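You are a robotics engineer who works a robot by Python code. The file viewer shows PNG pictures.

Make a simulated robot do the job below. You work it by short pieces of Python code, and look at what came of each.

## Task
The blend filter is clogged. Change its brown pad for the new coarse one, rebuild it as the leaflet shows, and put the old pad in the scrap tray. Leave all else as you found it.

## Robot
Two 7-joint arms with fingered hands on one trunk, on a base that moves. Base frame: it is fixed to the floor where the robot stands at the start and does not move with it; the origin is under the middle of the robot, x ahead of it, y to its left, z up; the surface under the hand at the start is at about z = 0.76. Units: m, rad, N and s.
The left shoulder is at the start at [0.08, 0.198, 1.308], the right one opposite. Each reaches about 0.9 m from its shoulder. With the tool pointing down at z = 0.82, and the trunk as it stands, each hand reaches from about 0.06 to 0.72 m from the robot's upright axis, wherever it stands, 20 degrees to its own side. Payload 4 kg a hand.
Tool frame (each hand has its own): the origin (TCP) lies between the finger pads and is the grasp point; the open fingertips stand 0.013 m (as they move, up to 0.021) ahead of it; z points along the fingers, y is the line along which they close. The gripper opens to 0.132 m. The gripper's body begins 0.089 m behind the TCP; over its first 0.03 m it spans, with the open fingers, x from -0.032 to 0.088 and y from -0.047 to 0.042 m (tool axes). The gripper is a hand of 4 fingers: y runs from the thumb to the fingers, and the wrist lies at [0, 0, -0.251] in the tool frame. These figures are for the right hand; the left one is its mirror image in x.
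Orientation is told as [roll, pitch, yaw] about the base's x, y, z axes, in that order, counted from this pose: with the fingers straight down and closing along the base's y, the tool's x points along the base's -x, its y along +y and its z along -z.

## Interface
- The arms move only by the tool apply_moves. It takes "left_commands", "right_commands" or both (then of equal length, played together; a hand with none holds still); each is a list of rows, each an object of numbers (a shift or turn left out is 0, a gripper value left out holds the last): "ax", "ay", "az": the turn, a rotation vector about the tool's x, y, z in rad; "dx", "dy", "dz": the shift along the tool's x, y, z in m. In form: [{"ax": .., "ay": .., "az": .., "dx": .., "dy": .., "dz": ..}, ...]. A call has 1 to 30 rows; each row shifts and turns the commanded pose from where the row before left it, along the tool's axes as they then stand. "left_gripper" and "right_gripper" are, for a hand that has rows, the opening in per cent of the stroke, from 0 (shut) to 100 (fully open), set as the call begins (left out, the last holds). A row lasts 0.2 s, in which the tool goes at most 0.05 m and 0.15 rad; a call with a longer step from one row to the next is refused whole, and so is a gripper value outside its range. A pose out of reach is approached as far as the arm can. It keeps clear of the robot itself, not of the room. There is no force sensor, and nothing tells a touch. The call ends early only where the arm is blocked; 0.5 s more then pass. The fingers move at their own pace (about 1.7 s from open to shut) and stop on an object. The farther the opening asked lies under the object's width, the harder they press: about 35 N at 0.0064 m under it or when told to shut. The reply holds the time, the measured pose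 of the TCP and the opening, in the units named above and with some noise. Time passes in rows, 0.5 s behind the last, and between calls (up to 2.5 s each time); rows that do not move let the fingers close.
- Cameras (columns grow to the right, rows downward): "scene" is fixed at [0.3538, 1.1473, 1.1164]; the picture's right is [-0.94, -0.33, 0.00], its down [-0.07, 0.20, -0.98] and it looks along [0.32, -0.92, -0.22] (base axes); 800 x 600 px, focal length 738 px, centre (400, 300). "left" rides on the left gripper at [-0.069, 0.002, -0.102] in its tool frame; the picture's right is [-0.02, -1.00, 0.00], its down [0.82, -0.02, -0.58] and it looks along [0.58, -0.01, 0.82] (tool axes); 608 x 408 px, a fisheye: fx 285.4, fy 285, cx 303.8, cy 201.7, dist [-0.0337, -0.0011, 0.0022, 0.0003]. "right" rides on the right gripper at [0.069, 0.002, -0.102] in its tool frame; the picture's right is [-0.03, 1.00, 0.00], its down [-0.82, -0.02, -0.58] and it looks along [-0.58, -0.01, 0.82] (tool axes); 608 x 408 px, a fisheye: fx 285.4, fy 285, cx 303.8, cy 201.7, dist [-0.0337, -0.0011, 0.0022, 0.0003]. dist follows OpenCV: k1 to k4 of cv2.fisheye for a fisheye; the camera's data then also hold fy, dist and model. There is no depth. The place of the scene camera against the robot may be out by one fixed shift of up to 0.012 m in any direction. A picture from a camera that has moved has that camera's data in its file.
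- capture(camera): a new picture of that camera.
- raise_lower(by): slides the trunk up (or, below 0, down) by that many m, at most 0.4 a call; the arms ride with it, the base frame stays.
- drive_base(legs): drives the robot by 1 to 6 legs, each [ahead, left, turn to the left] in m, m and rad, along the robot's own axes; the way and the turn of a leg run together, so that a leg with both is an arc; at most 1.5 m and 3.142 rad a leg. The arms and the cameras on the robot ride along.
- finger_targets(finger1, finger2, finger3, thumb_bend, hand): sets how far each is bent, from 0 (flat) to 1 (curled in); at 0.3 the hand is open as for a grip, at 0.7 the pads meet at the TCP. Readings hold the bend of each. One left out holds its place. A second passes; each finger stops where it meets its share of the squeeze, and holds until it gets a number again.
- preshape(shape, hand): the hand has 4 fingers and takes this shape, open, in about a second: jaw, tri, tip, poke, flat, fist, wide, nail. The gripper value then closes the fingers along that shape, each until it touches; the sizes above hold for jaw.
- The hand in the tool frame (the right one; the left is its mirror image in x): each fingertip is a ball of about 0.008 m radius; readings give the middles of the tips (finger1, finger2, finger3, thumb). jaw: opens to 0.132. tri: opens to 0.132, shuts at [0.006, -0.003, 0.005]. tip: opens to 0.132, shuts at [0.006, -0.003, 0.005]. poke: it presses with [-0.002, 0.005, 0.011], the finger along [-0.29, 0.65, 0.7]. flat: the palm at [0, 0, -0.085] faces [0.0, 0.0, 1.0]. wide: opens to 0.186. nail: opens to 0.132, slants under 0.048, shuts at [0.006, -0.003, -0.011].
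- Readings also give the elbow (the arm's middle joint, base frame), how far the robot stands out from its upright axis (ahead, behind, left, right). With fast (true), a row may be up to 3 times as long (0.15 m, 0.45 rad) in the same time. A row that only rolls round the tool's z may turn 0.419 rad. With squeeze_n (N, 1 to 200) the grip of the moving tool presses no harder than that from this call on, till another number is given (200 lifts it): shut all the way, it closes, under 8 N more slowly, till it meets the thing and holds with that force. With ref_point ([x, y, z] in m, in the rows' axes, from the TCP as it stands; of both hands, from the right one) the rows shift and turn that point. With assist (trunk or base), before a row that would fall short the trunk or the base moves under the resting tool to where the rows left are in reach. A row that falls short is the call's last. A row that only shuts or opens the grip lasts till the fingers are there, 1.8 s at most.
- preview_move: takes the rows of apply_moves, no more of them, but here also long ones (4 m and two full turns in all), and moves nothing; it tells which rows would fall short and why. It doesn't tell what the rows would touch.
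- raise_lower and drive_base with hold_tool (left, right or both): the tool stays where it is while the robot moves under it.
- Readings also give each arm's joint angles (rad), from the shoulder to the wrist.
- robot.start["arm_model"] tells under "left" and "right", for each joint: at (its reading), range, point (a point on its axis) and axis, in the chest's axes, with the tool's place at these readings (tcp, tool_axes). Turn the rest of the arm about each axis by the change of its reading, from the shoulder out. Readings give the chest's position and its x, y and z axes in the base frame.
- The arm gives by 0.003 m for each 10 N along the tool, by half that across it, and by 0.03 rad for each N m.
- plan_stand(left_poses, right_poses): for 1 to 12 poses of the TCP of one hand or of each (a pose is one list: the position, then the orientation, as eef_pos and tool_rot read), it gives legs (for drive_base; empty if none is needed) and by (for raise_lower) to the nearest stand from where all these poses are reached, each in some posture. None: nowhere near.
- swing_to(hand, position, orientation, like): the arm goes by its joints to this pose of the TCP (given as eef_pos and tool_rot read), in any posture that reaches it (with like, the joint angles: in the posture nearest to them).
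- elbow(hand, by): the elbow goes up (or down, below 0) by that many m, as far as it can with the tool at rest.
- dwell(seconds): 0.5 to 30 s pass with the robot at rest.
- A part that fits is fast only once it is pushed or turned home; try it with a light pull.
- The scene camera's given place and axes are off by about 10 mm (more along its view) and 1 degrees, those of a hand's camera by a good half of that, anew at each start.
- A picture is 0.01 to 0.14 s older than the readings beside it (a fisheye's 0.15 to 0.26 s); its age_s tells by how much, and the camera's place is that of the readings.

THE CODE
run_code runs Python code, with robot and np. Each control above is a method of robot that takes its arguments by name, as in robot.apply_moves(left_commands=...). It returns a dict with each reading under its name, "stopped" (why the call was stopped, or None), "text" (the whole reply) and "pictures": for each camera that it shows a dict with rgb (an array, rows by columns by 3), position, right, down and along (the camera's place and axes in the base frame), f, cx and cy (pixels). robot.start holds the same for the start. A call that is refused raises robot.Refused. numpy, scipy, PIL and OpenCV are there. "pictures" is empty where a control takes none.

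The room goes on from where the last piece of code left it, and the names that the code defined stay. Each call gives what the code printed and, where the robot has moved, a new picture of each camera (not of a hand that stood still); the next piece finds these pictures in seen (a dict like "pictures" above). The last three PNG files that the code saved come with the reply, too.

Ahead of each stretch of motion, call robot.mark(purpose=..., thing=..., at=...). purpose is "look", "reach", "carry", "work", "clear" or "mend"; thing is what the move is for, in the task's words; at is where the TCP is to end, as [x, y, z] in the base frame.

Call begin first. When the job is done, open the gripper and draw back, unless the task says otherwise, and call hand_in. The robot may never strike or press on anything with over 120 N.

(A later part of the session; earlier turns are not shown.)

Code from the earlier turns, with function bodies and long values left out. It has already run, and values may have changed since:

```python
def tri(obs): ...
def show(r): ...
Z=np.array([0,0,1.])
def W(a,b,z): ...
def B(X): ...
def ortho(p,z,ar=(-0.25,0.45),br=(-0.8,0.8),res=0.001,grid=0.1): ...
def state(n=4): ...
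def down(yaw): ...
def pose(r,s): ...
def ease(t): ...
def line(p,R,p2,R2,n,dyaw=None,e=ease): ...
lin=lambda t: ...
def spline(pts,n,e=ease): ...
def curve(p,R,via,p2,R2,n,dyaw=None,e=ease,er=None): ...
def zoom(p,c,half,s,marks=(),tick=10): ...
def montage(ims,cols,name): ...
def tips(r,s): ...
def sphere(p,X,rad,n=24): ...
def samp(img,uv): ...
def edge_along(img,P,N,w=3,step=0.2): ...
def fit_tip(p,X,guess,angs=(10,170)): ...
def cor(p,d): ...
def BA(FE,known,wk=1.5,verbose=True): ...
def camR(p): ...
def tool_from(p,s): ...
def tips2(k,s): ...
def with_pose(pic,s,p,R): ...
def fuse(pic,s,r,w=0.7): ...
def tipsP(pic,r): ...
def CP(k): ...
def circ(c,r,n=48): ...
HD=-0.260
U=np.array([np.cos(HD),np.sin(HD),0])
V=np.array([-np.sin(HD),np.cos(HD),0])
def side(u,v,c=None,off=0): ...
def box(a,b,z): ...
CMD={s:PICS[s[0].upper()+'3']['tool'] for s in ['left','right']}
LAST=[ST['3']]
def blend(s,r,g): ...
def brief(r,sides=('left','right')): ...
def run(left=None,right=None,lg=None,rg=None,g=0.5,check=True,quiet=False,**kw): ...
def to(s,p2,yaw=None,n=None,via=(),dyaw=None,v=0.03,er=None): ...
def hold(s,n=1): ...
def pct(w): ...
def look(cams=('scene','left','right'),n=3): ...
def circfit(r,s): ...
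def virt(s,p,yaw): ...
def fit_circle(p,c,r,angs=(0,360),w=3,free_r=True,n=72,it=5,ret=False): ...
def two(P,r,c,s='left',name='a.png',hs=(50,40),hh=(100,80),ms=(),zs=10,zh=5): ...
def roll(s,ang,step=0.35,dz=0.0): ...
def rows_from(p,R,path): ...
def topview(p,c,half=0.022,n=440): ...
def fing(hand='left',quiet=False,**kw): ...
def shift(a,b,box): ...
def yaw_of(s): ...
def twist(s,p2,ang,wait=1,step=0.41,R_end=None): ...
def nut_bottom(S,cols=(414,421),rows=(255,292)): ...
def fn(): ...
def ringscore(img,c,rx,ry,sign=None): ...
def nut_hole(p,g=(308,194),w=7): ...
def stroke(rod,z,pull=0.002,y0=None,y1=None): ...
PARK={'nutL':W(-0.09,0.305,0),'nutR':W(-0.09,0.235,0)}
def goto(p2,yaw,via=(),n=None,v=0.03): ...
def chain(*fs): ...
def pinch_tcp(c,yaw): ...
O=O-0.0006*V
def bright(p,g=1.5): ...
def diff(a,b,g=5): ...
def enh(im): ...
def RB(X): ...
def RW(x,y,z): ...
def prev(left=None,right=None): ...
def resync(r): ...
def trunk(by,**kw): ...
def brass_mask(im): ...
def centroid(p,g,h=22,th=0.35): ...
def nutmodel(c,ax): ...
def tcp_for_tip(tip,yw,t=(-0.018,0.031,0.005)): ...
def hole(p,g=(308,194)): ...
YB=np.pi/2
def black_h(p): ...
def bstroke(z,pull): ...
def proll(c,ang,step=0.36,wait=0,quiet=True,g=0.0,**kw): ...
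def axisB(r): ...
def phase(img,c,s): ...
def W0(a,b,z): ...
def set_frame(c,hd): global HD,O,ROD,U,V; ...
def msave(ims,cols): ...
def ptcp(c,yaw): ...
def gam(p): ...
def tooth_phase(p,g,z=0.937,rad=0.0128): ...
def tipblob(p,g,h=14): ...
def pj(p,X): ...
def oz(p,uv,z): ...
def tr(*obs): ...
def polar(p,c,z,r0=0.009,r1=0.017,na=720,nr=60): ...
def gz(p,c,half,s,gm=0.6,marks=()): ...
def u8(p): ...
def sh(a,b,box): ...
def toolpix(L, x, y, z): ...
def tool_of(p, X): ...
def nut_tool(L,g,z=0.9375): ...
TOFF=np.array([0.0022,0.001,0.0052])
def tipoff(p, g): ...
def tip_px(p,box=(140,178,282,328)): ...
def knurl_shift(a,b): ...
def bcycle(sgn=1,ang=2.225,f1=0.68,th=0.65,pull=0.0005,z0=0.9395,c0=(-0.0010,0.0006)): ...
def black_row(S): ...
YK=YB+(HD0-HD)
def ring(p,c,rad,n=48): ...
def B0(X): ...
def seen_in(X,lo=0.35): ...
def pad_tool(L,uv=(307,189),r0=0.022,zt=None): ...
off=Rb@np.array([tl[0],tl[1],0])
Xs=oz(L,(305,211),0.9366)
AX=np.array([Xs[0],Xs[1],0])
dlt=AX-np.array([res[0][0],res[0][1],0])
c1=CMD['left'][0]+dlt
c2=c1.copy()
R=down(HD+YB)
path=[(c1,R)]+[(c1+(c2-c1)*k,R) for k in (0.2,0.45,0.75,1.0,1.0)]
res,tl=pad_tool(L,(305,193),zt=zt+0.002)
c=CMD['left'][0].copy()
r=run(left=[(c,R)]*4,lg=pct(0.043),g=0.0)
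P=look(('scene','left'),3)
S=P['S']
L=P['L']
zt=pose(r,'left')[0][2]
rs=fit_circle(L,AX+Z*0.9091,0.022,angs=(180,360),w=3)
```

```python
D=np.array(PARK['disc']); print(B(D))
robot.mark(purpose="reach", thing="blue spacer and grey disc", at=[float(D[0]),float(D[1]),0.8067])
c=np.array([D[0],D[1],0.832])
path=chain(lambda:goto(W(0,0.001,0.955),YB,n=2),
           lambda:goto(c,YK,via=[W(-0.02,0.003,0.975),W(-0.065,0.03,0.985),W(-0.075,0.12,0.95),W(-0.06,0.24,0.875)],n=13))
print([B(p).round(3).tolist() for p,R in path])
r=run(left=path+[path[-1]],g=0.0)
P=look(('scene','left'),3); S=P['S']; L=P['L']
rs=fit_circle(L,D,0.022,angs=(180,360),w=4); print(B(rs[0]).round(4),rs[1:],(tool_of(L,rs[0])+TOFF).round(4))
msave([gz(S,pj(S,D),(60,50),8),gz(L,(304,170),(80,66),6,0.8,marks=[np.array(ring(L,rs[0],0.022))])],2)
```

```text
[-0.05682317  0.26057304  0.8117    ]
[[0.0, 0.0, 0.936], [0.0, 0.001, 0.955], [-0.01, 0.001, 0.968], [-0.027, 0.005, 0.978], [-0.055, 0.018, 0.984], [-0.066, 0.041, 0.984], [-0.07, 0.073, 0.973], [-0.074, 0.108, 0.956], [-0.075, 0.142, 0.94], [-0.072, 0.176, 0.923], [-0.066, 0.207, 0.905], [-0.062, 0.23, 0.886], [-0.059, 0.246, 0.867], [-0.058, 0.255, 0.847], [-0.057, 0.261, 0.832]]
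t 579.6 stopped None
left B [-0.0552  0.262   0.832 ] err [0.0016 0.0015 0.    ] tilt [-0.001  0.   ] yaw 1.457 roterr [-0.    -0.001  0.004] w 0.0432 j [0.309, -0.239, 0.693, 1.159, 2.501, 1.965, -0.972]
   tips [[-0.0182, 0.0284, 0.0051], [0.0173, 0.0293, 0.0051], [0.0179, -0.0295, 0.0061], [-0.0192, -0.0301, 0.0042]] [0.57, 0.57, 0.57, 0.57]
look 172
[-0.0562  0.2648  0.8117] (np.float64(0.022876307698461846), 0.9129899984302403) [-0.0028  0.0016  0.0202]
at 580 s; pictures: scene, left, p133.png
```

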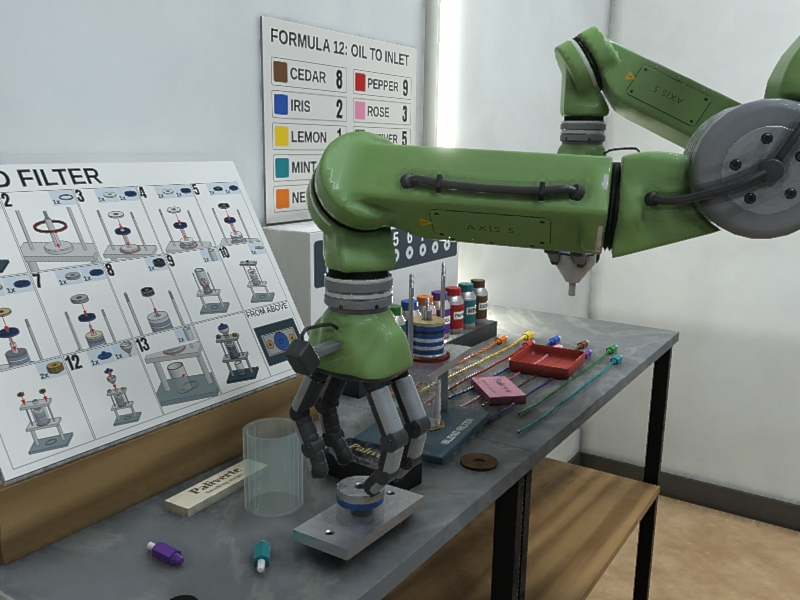

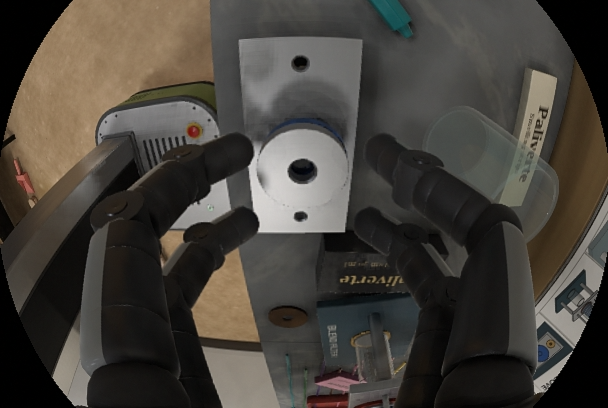

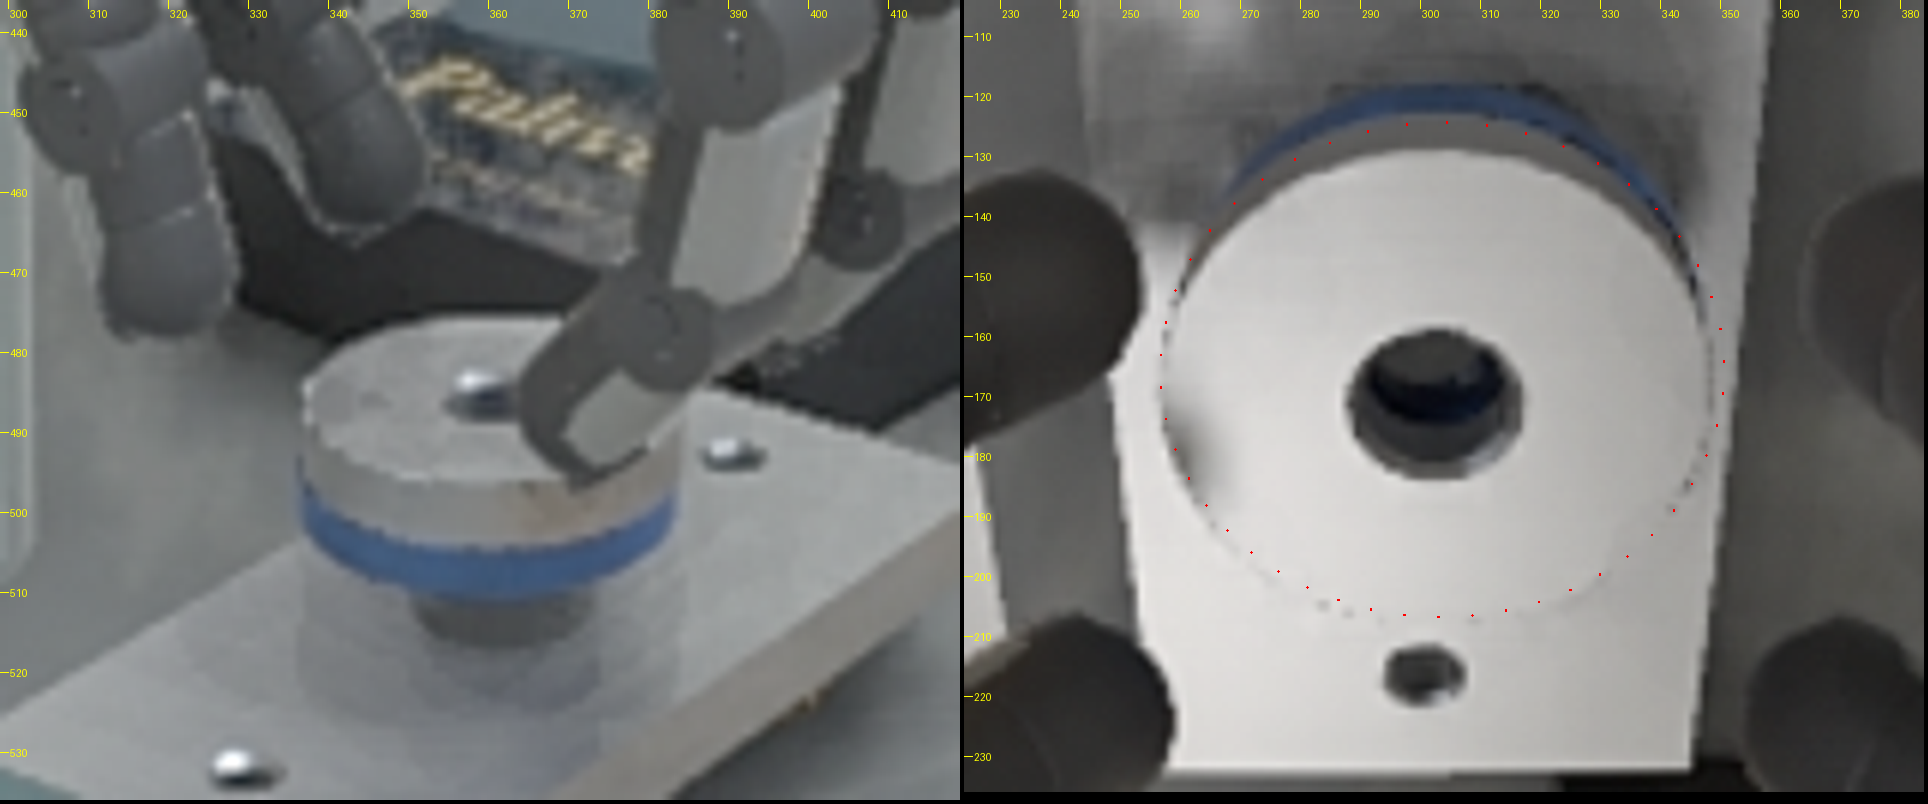

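```python
rs=fit_circle(L,oz(L,(302.5,171.3),0.8117),0.007,w=2); tl=(tool_of(L,rs[0])+TOFF); print(B(rs[0]).round(4),rs[1:],tl.round(4))
p,Rm=pose(LAST[0],'left'); goal=p+Rm@np.array([tl[0],tl[1],0]); print(B(goal).round(4))
c=goal-0.5*(p-CMD['left'][0]); c[2]=0.8070
path=goto(c,YK,n=4)
r=run(left=path+[path[-1]],g=0.0)
P=look(('scene','left'),3); S=P['S']; L=P['L']
rs=fit_circle(L,np.array([goal[0],goal[1],0.8117]),0.007,w=4); tl=(tool_of(L,rs[0])+TOFF); print(B(rs[0]).round(4),rs[1:],tl.round(4))
msave([gz(S,pj(S,D),(60,50),8),gz(L,(304,190),(80,66),6,0.8,marks=[np.array(ring(L,rs[0],0.007)),np.array(ring(L,rs[0],0.022))])],2)
```

```text
[-0.0569  0.2632  0.8117] (np.float64(0.0068753625522098615), 0.13885007818195733) [-0.0011  0.002   0.0202]
[-0.0571  0.2634  0.832 ]
t 581.6 stopped None
left B [-0.0566  0.2629  0.8062] err [ 0.0013  0.0003 -0.0008] tilt [0.    0.001] yaw 1.449 roterr [-0.001  0.    -0.004] w 0.0432 j [0.312, -0.202, 0.625, 1.119, 2.548, 1.866, -0.934]
   tips [[-0.0182, 0.0284, 0.0051], [0.0173, 0.0293, 0.0051], [0.0179, -0.0295, 0.0061], [-0.0192, -0.0301, 0.0042]] [0.57, 0.57, 0.57, 0.57]
look 173
[-0.0572  0.2595  0.8117] (np.float64(0.006989834408833262), 0.14506753497109365) [ 0.0034 -0.0001 -0.0059]
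at 582 s; pictures: scene, left, p134.png
```

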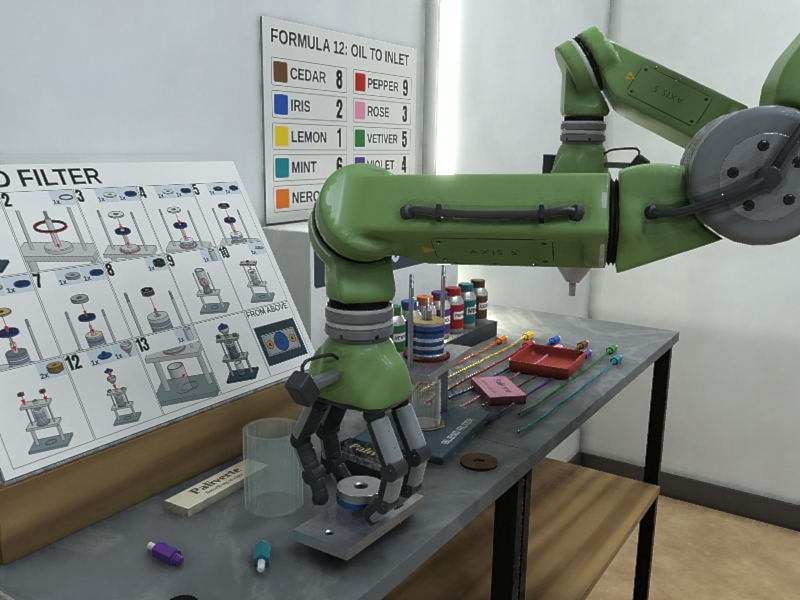

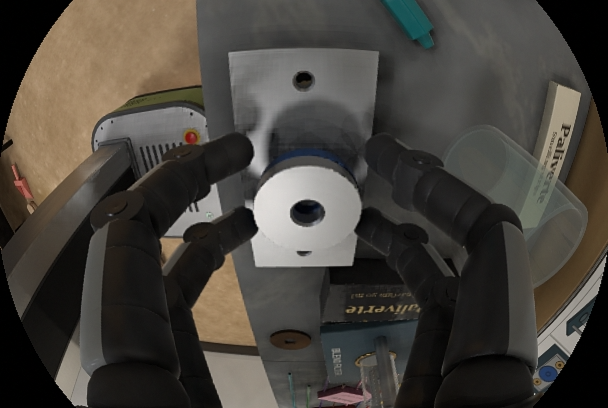

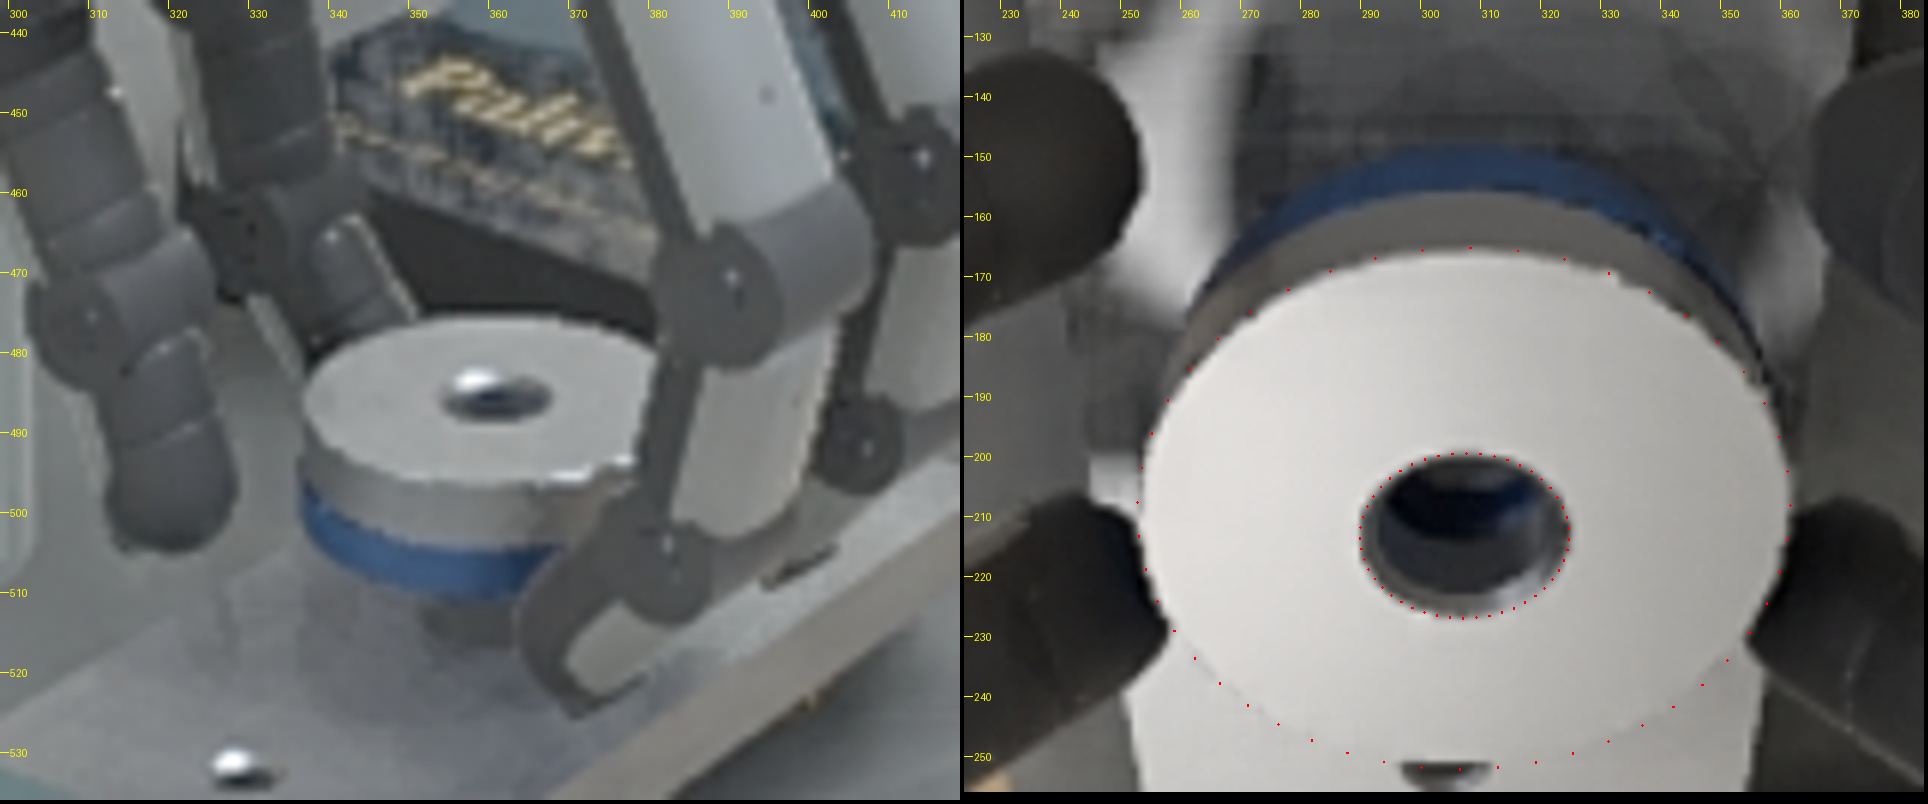

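```python
p,Rm=pose(LAST[0],'left')
c=CMD['left'][0]+Rm@np.array([0.0034,0,0]); c[2]=0.8070; R=down(HD+YK)
r=run(left=[(c,R)]*2,g=0.0,quiet=True)
r=run(left=[(c,R)],lg=0,squeeze_n=12,g=0.0)
robot.mark(purpose="carry", thing="blue spacer and grey disc", at=[float(v) for v in AX+Z*0.919])
path=goto(c+Z*0.022,YK,n=3)
r=run(left=path+[path[-1]],g=0.0)
P=look(('scene','left'),3); S=P['S']; L=P['L']
zt=pose(r,'left')[0][2]
rs=fit_circle(L,oz(L,(307,207),zt+0.0055),0.007,w=4); tl=(tool_of(L,rs[0])+TOFF); print(B(rs[0]).round(4),rs[1:],tl.round(4))
msave([gz(S,pj(S,D+Z*0.01),(60,50),8),gz(L,(304,190),(80,66),6,0.8,marks=[np.array(ring(L,rs[0],0.007)),np.array(ring(L,rs[0],0.022))])],2)
```

```text
t 583.8 stopped None
left B [-0.0577  0.2605  0.8065] err [ 0.0006  0.0012 -0.0005] tilt [0.    0.001] yaw 1.449 roterr [-0.001  0.    -0.004] w 0.0257 j [0.304, -0.209, 0.627, 1.126, 2.548, 1.868, -0.929]
   tips [[-0.0182, 0.022, 0.0046], [0.0184, 0.0202, 0.004], [0.0178, -0.0179, 0.0055], [-0.0183, -0.019, 0.0047]] [0.62, 0.63, 0.64, 0.63]
t 584.9 stopped None
left B [-0.0582  0.261   0.8293] err [0.0001 0.0017 0.0003] tilt [-0.002  0.001] yaw 1.449 roterr [-0.001 -0.002 -0.004] w 0.0258 j [0.304, -0.248, 0.686, 1.166, 2.505, 1.955, -0.97]
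   tips [[-0.0184, 0.0226, 0.0049], [0.0184, 0.0202, 0.004], [0.0178, -0.0179, 0.0055], [-0.0183, -0.019, 0.0047]] [0.62, 0.63, 0.64, 0.63]
look 174
[-0.0589  0.2614  0.8348] (np.float64(0.007196572552847006), 0.17550481930477163) [-0.0006  0.0008 -0.0056]
at 585 s; pictures: scene, left, p135.png
```

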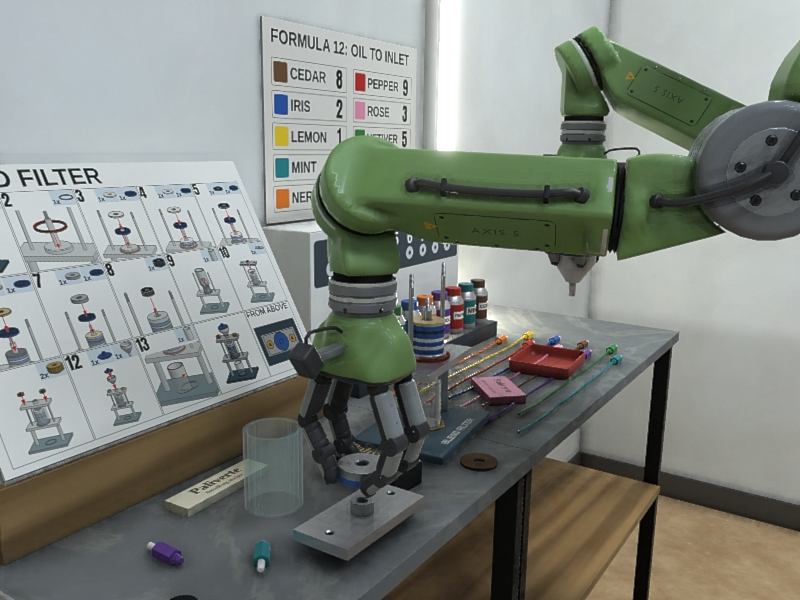

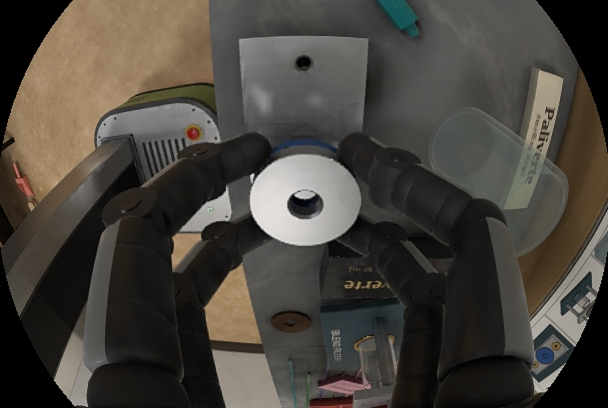

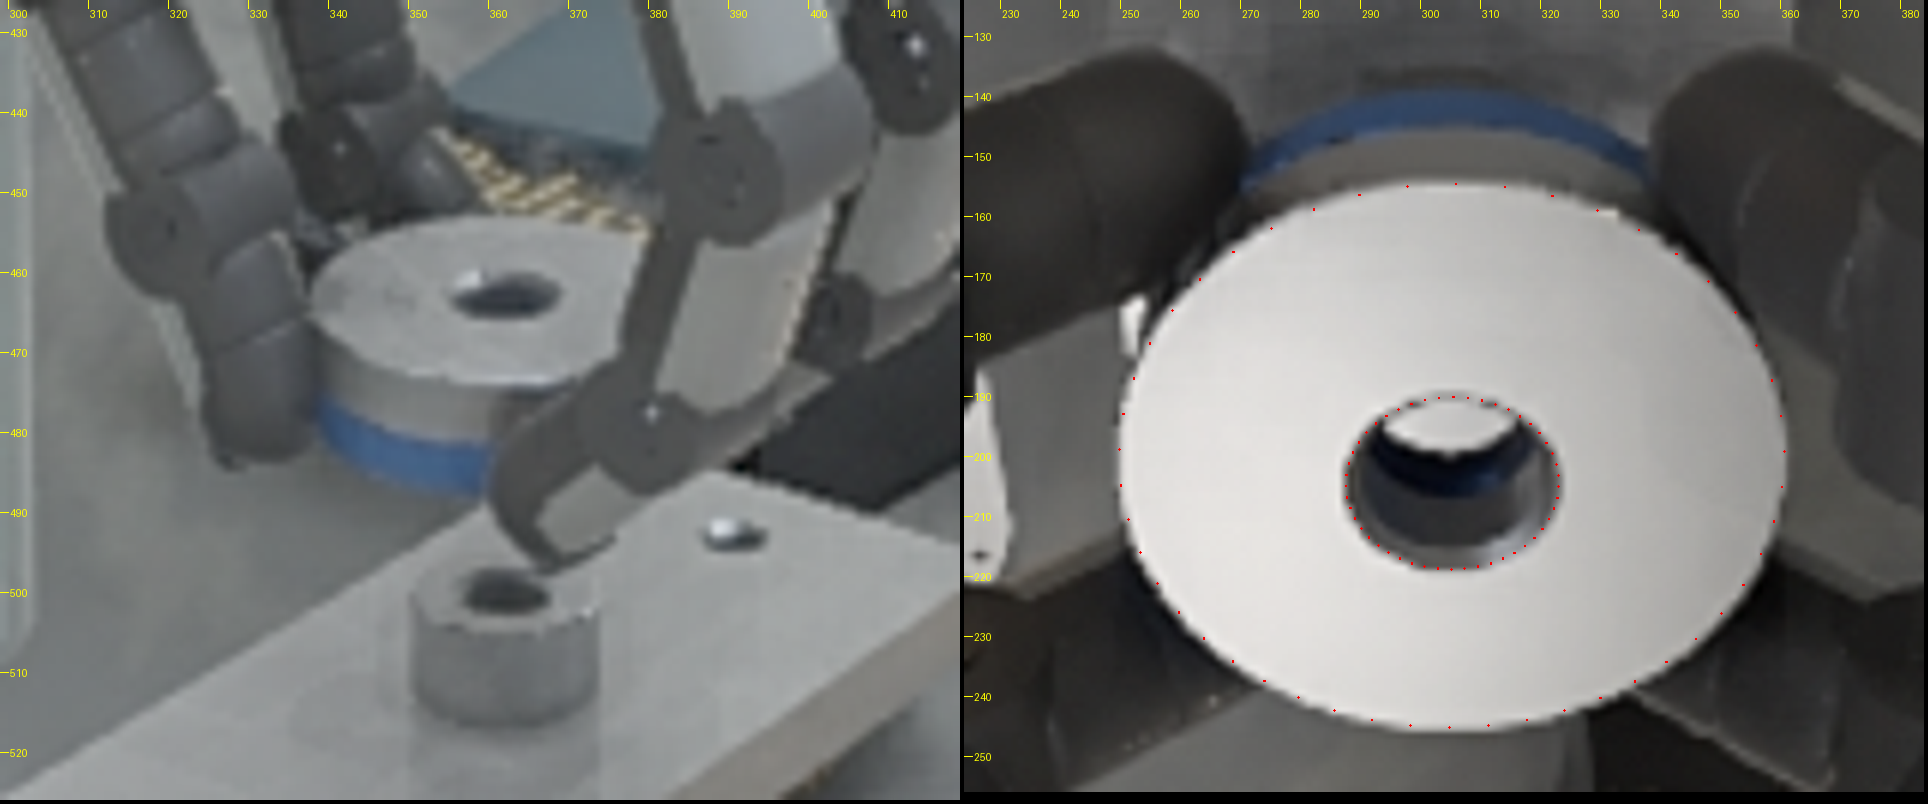

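```python
AX=W(-0.0015,0.0011,0)
off=down(HD+YB)@np.array([tl[0],tl[1],0])
c=AX-off+Z*0.953
path=goto(c,YB,via=[W(-0.062,0.24,0.88),W(-0.076,0.12,0.955),W(-0.062,0.025,0.987),W(-0.018,0.002,0.985),AX-off+Z*0.968],n=18)
print([B(p).round(3).tolist() for p,R in path])
r=run(left=path+[path[-1]]*2,g=0.0)
P=look(('scene','left'),3); S=P['S']; L=P['L']
zt=pose(r,'left')[0][2]
rs=fit_circle(L,oz(L,(305,204.5),zt+0.0055),0.007,w=3); tl=(tool_of(L,rs[0])+TOFF); print(B(rs[0]).round(4),rs[1:],tl.round(4))
msave([gz(S,pj(S,W(0,0,0.93)),(50,45),8),gz(L,(304,170),(110,110),4,0.8,marks=[np.array(ring(L,AX+Z*0.9091,0.022))])],2)
```

```text
[[-0.059, 0.257, 0.84], [-0.06, 0.252, 0.855], [-0.061, 0.245, 0.871], [-0.063, 0.235, 0.886], [-0.066, 0.22, 0.901], [-0.07, 0.2, 0.916], [-0.074, 0.175, 0.929], [-0.077, 0.149, 0.942], [-0.076, 0.123, 0.954], [-0.073, 0.097, 0.965], [-0.069, 0.069, 0.976], [-0.065, 0.043, 0.984], [-0.062, 0.023, 0.987], [-0.044, 0.01, 0.987], [-0.021, 0.003, 0.985], [-0.005, 0.001, 0.977], [-0.001, 0.0, 0.964], [-0.001, 0.0, 0.953]]
t 588.9 stopped None
left B [0.0014 0.0011 0.9533] err [0.002  0.0006 0.0003] tilt [ 0.005 -0.003] yaw 1.572 roterr [0.004 0.005 0.002] w 0.0257 j [-0.316, 0.059, 0.742, 1.072, 2.232, 2.396, -0.496]
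   tips [[-0.0184, 0.0204, 0.0039], [0.018, 0.0194, 0.0029], [0.0178, -0.0179, 0.0055], [-0.0187, -0.019, 0.0045]] [0.62, 0.64, 0.64, 0.62]
look 175
[0.0003 0.001  0.9588] (np.float64(0.00714581578378694), 0.1698108110415271) [-0.0001  0.0008 -0.0059]
at 589 s; pictures: scene, left, p136.png
```

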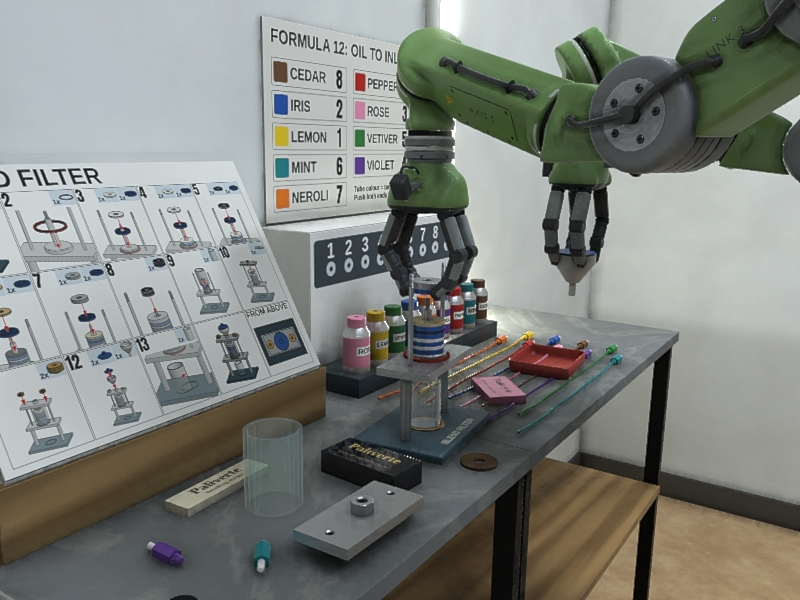

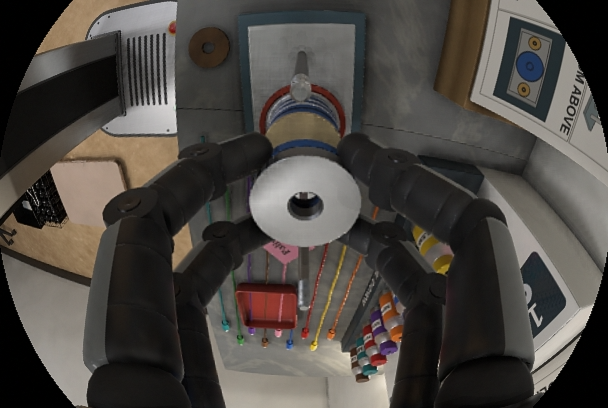

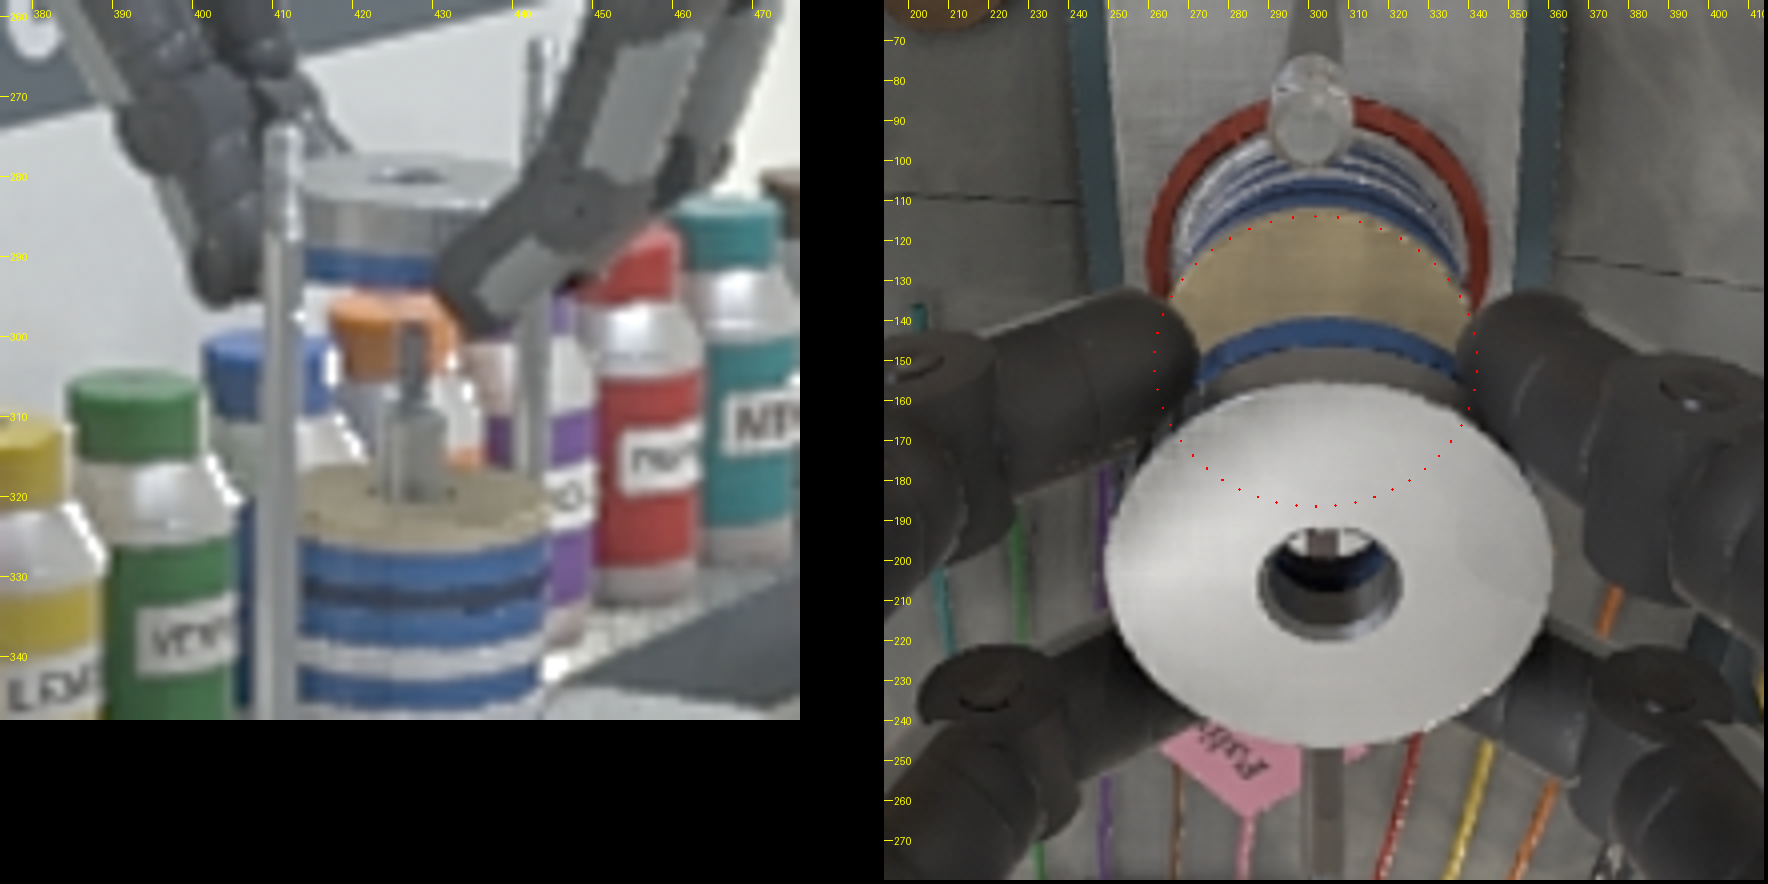

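```python
c=AX-off+Z*0.9315-0.0003*U
path=goto(c,YB,n=3)
r=run(left=path+[path[-1]],g=0.0)
P=look(('scene','left'),3); S=P['S']; L=P['L']
zt=pose(r,'left')[0][2]
rs=fit_circle(L,oz(L,(305,205.5),zt+0.0057),0.007,w=2); print('disc',B(rs[0]).round(4),rs[1:])
msave([gz(S,pj(S,W(0,0,0.92)),(40,40),10),gz(L,(304,200),(40,40),10,0.8,marks=[pj(L,AX+Z*0.9366),np.array(ring(L,rs[0],0.007))])],2)
```

```text
t 590.2 stopped None
left B [-0.0008  0.002   0.9333] err [0.0002 0.0015 0.0018] tilt [ 0.005 -0.002] yaw 1.572 roterr [0.003 0.005 0.002] w 0.0257 j [-0.316, 0.072, 0.677, 1.082, 2.29, 2.314, -0.44]
   tips [[-0.0184, 0.0204, 0.0039], [0.018, 0.0194, 0.0029], [0.0178, -0.0179, 0.0055], [-0.0187, -0.019, 0.0045]] [0.62, 0.64, 0.64, 0.62]
look 176
disc [-0.0012  0.0028  0.939 ] (np.float64(0.0070732466578011695), 0.19539148747346002)
at 590 s; pictures: scene, left, p137.png
```

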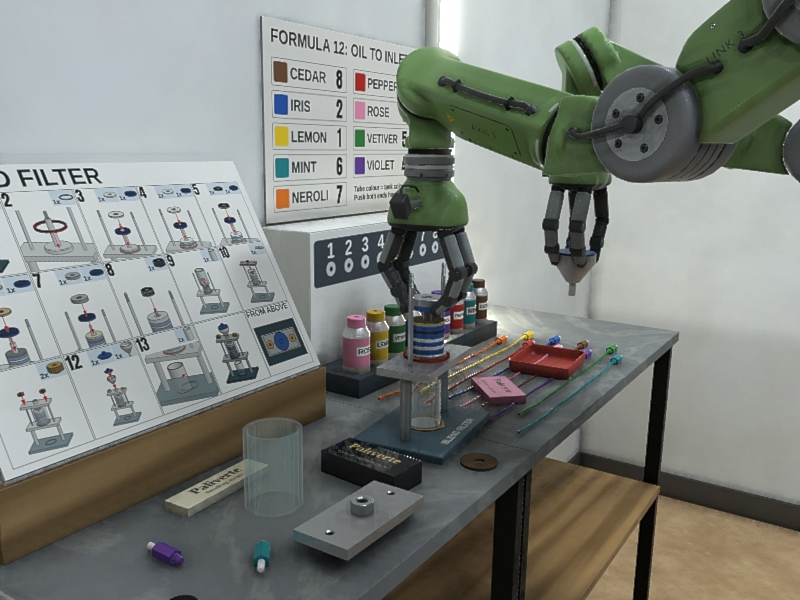

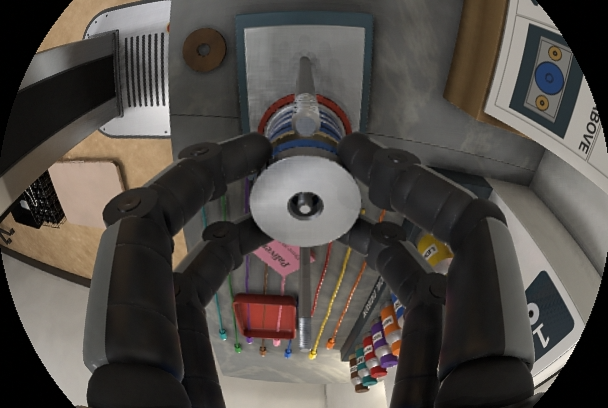

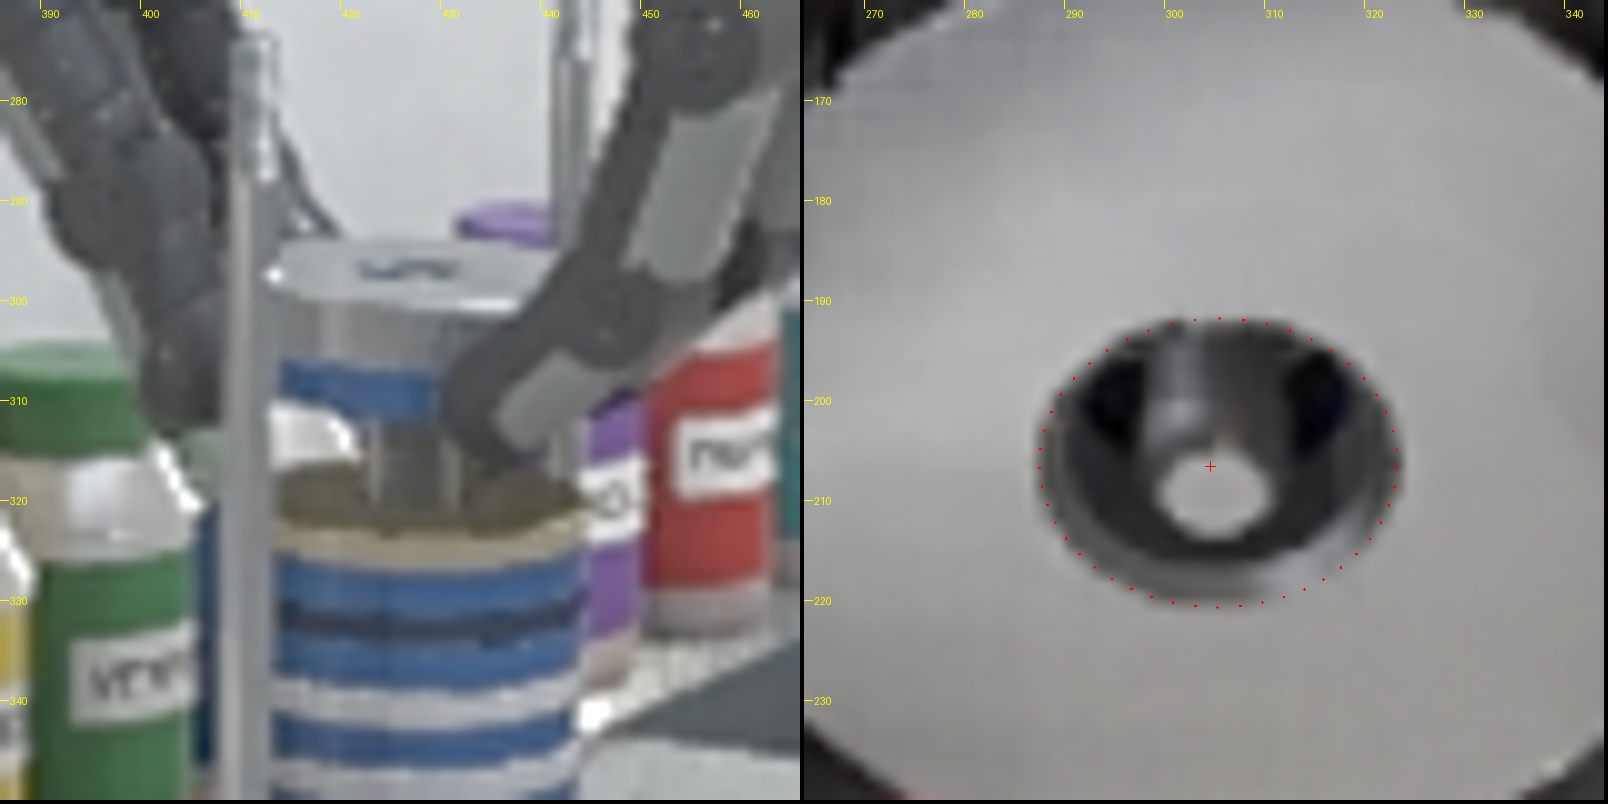

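```python
R=down(HD+YB)
c1=CMD['left'][0]-0.0021*V; c1[2]=0.9305
c2=c1.copy(); c2[2]=0.9205
path=[(c1,R)]+[(c1+(c2-c1)*k,R) for k in (0.2,0.45,0.75,1.0,1.0)]
r=run(left=path,g=0.0)
P=look(('scene','left'),2); S1=P['S']; L1=P['L']
zt=pose(r,'left')[0][2]
if zt<0.9245:
    robot.mark(purpose="clear", thing="blue spacer and grey disc", at=[float(v) for v in c2+Z*0.04])
    r=run(left=[(c2+Z*0.001,R)]*4,lg=pct(0.043),g=0.0)
P=look(('scene','left'),3); S=P['S']; L=P['L']
print(sh(CP('S82'),S,(375,345,470,385)))
msave([gz(S1,pj(S,W(0,0,0.92)),(40,40),7),gz(S,pj(S,W(0,0,0.92)),(40,40),7),gz(L,(304,200),(70,70),4,0.8,marks=[np.array(ring(L,AX+Z*0.922,0.022))])],3)
```

```text
t 591.6 stopped None
left B [-0.0006 -0.0002  0.9199] err [ 0.0004  0.0014 -0.0006] tilt [ 0.005 -0.003] yaw 1.572 roterr [0.004 0.005 0.002] w 0.0257 j [-0.321, 0.086, 0.639, 1.077, 2.32, 2.267, -0.401]
   tips [[-0.0184, 0.0204, 0.0039], [0.018, 0.0194, 0.0029], [0.0178, -0.0179, 0.0055], [-0.0187, -0.019, 0.0045]] [0.62, 0.64, 0.64, 0.62]
look 177
t 592.9 stopped None
left B [-0.0003  0.0004  0.9218] err [0.0006 0.002  0.0003] tilt [ 0.005 -0.002] yaw 1.572 roterr [0.003 0.005 0.002] w 0.0437 j [-0.319, 0.086, 0.642, 1.077, 2.318, 2.271, -0.407]
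   tips [[-0.0175, 0.0316, 0.0051], [0.0178, 0.0287, 0.0049], [0.0175, -0.0296, 0.005], [-0.0178, -0.0287, 0.0049]] [0.56, 0.57, 0.57, 0.57]
look 178
[0.01 0.12]
at 593 s; pictures: scene, left, p138.png
```

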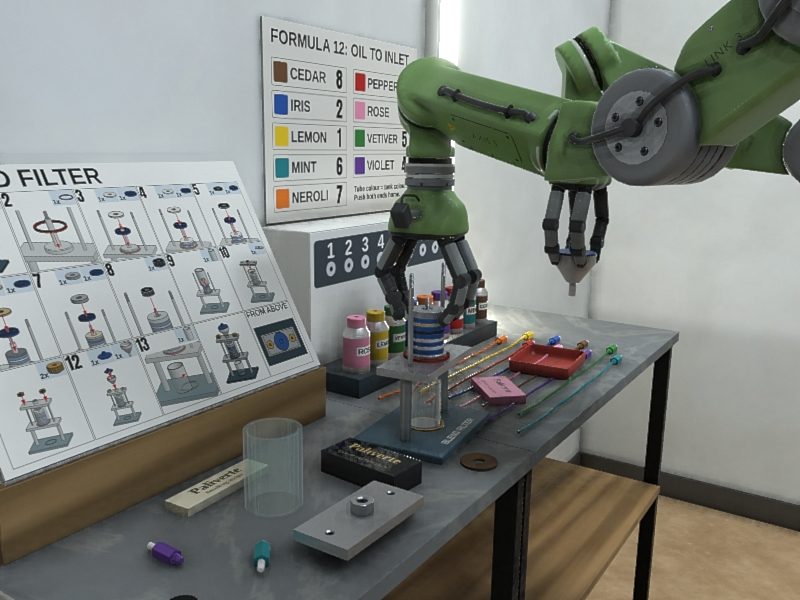

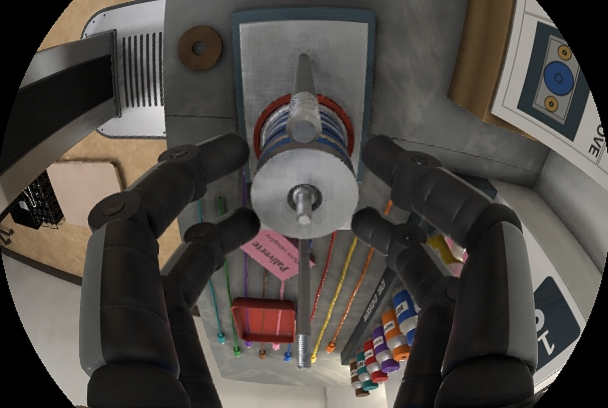

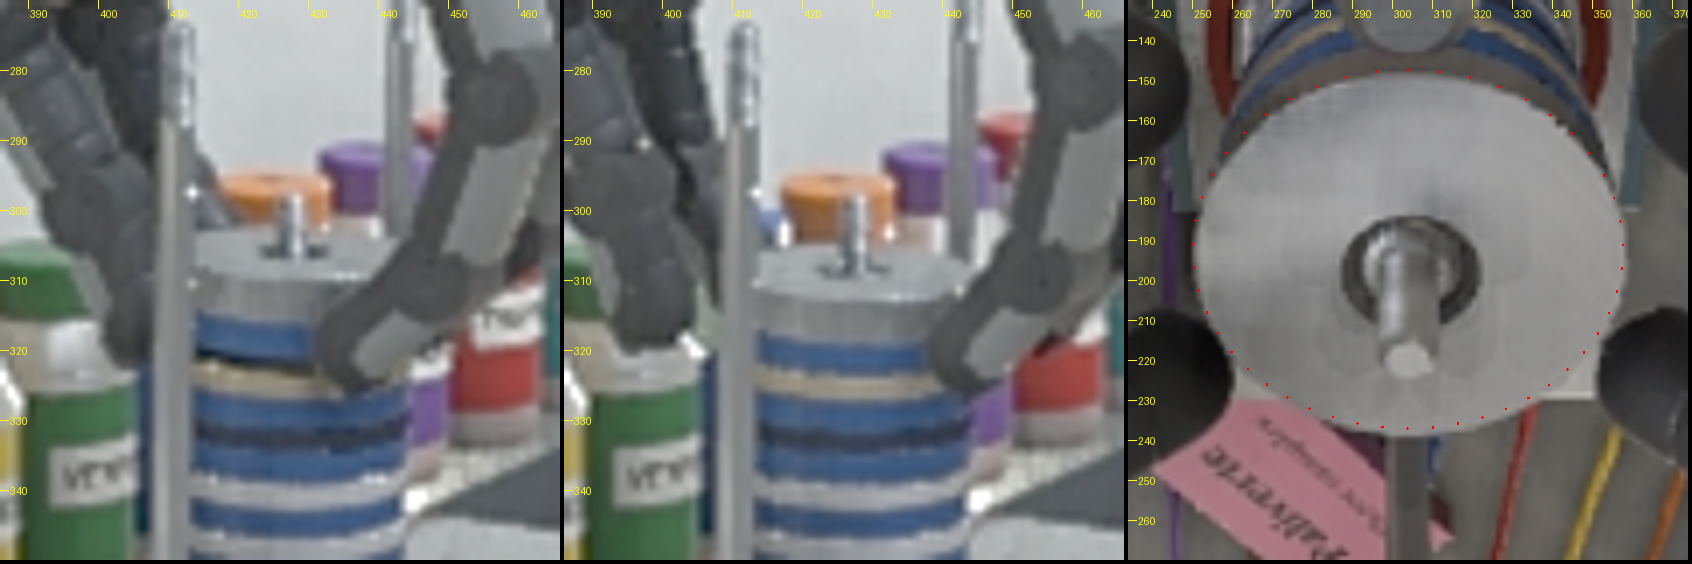

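```python
N=np.array(PARK['black']); print(B(N))
robot.mark(purpose="reach", thing="black nut", at=[float(N[0]),float(N[1]),0.775])
r=run(left=goto(W(0,0.001,0.957),YB,n=2),g=0.0,quiet=True)
c=np.array([N[0],N[1],0.798])
path=goto(c,YK,via=[W(-0.02,0.003,0.975),W(-0.065,0.035,0.985),W(-0.07,0.2,0.94),W(-0.015,0.39,0.86),W(0.002,0.43,0.82)],n=18)
print([B(p).round(3).tolist() for p,R in path])
r=run(left=path+[path[-1]]*2,lg=pct(0.026),g=0.0)
P=look(('scene','left'),3); S=P['S']; L=P['L']
rs=fit_circle(L,N+Z*0.7745,0.0129,w=4); print(B(rs[0]).round(4),rs[1:],(tool_of(L,rs[0])+TOFF).round(4))
msave([gz(L,(304,170),(80,66),7,0.5,marks=[np.array(ring(L,rs[0],0.0129)),pj(L,rs[0])])],1)
```

```text
[0.00318984 0.43304422 0.        ]
[[-0.011, 0.001, 0.969], [-0.027, 0.005, 0.978], [-0.053, 0.019, 0.983], [-0.066, 0.041, 0.985], [-0.068, 0.069, 0.981], [-0.07, 0.104, 0.972], [-0.071, 0.143, 0.96], [-0.071, 0.182, 0.946], [-0.069, 0.219, 0.934], [-0.062, 0.256, 0.921], [-0.051, 0.292, 0.908], [-0.04, 0.326, 0.894], [-0.028, 0.357, 0.88], [-0.018, 0.383, 0.865], [-0.008, 0.407, 0.848], [-0.0, 0.425, 0.831], [0.003, 0.431, 0.814], [0.003, 0.433, 0.798]]
t 599.3 stopped None
left B [0.0043 0.437  0.7986] err [0.0011 0.0039 0.0006] tilt [0.    0.002] yaw 1.452 roterr [-0.002  0.001  0.   ] w 0.0265 j [0.632, 0.393, 0.332, 0.632, 2.662, 1.618, -1.141]
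   tips [[-0.0183, 0.0211, 0.0047], [0.0177, 0.0213, 0.0054], [0.0182, -0.0211, 0.0052], [-0.018, -0.0211, 0.0053]] [0.62, 0.62, 0.62, 0.62]
look 179
[0.0033 0.4324 0.7745] (np.float64(0.012860291472376804), 0.32595072366432415) [0.0042 0.0011 0.0238]
at 599 s; pictures: scene, left, p139.png
```

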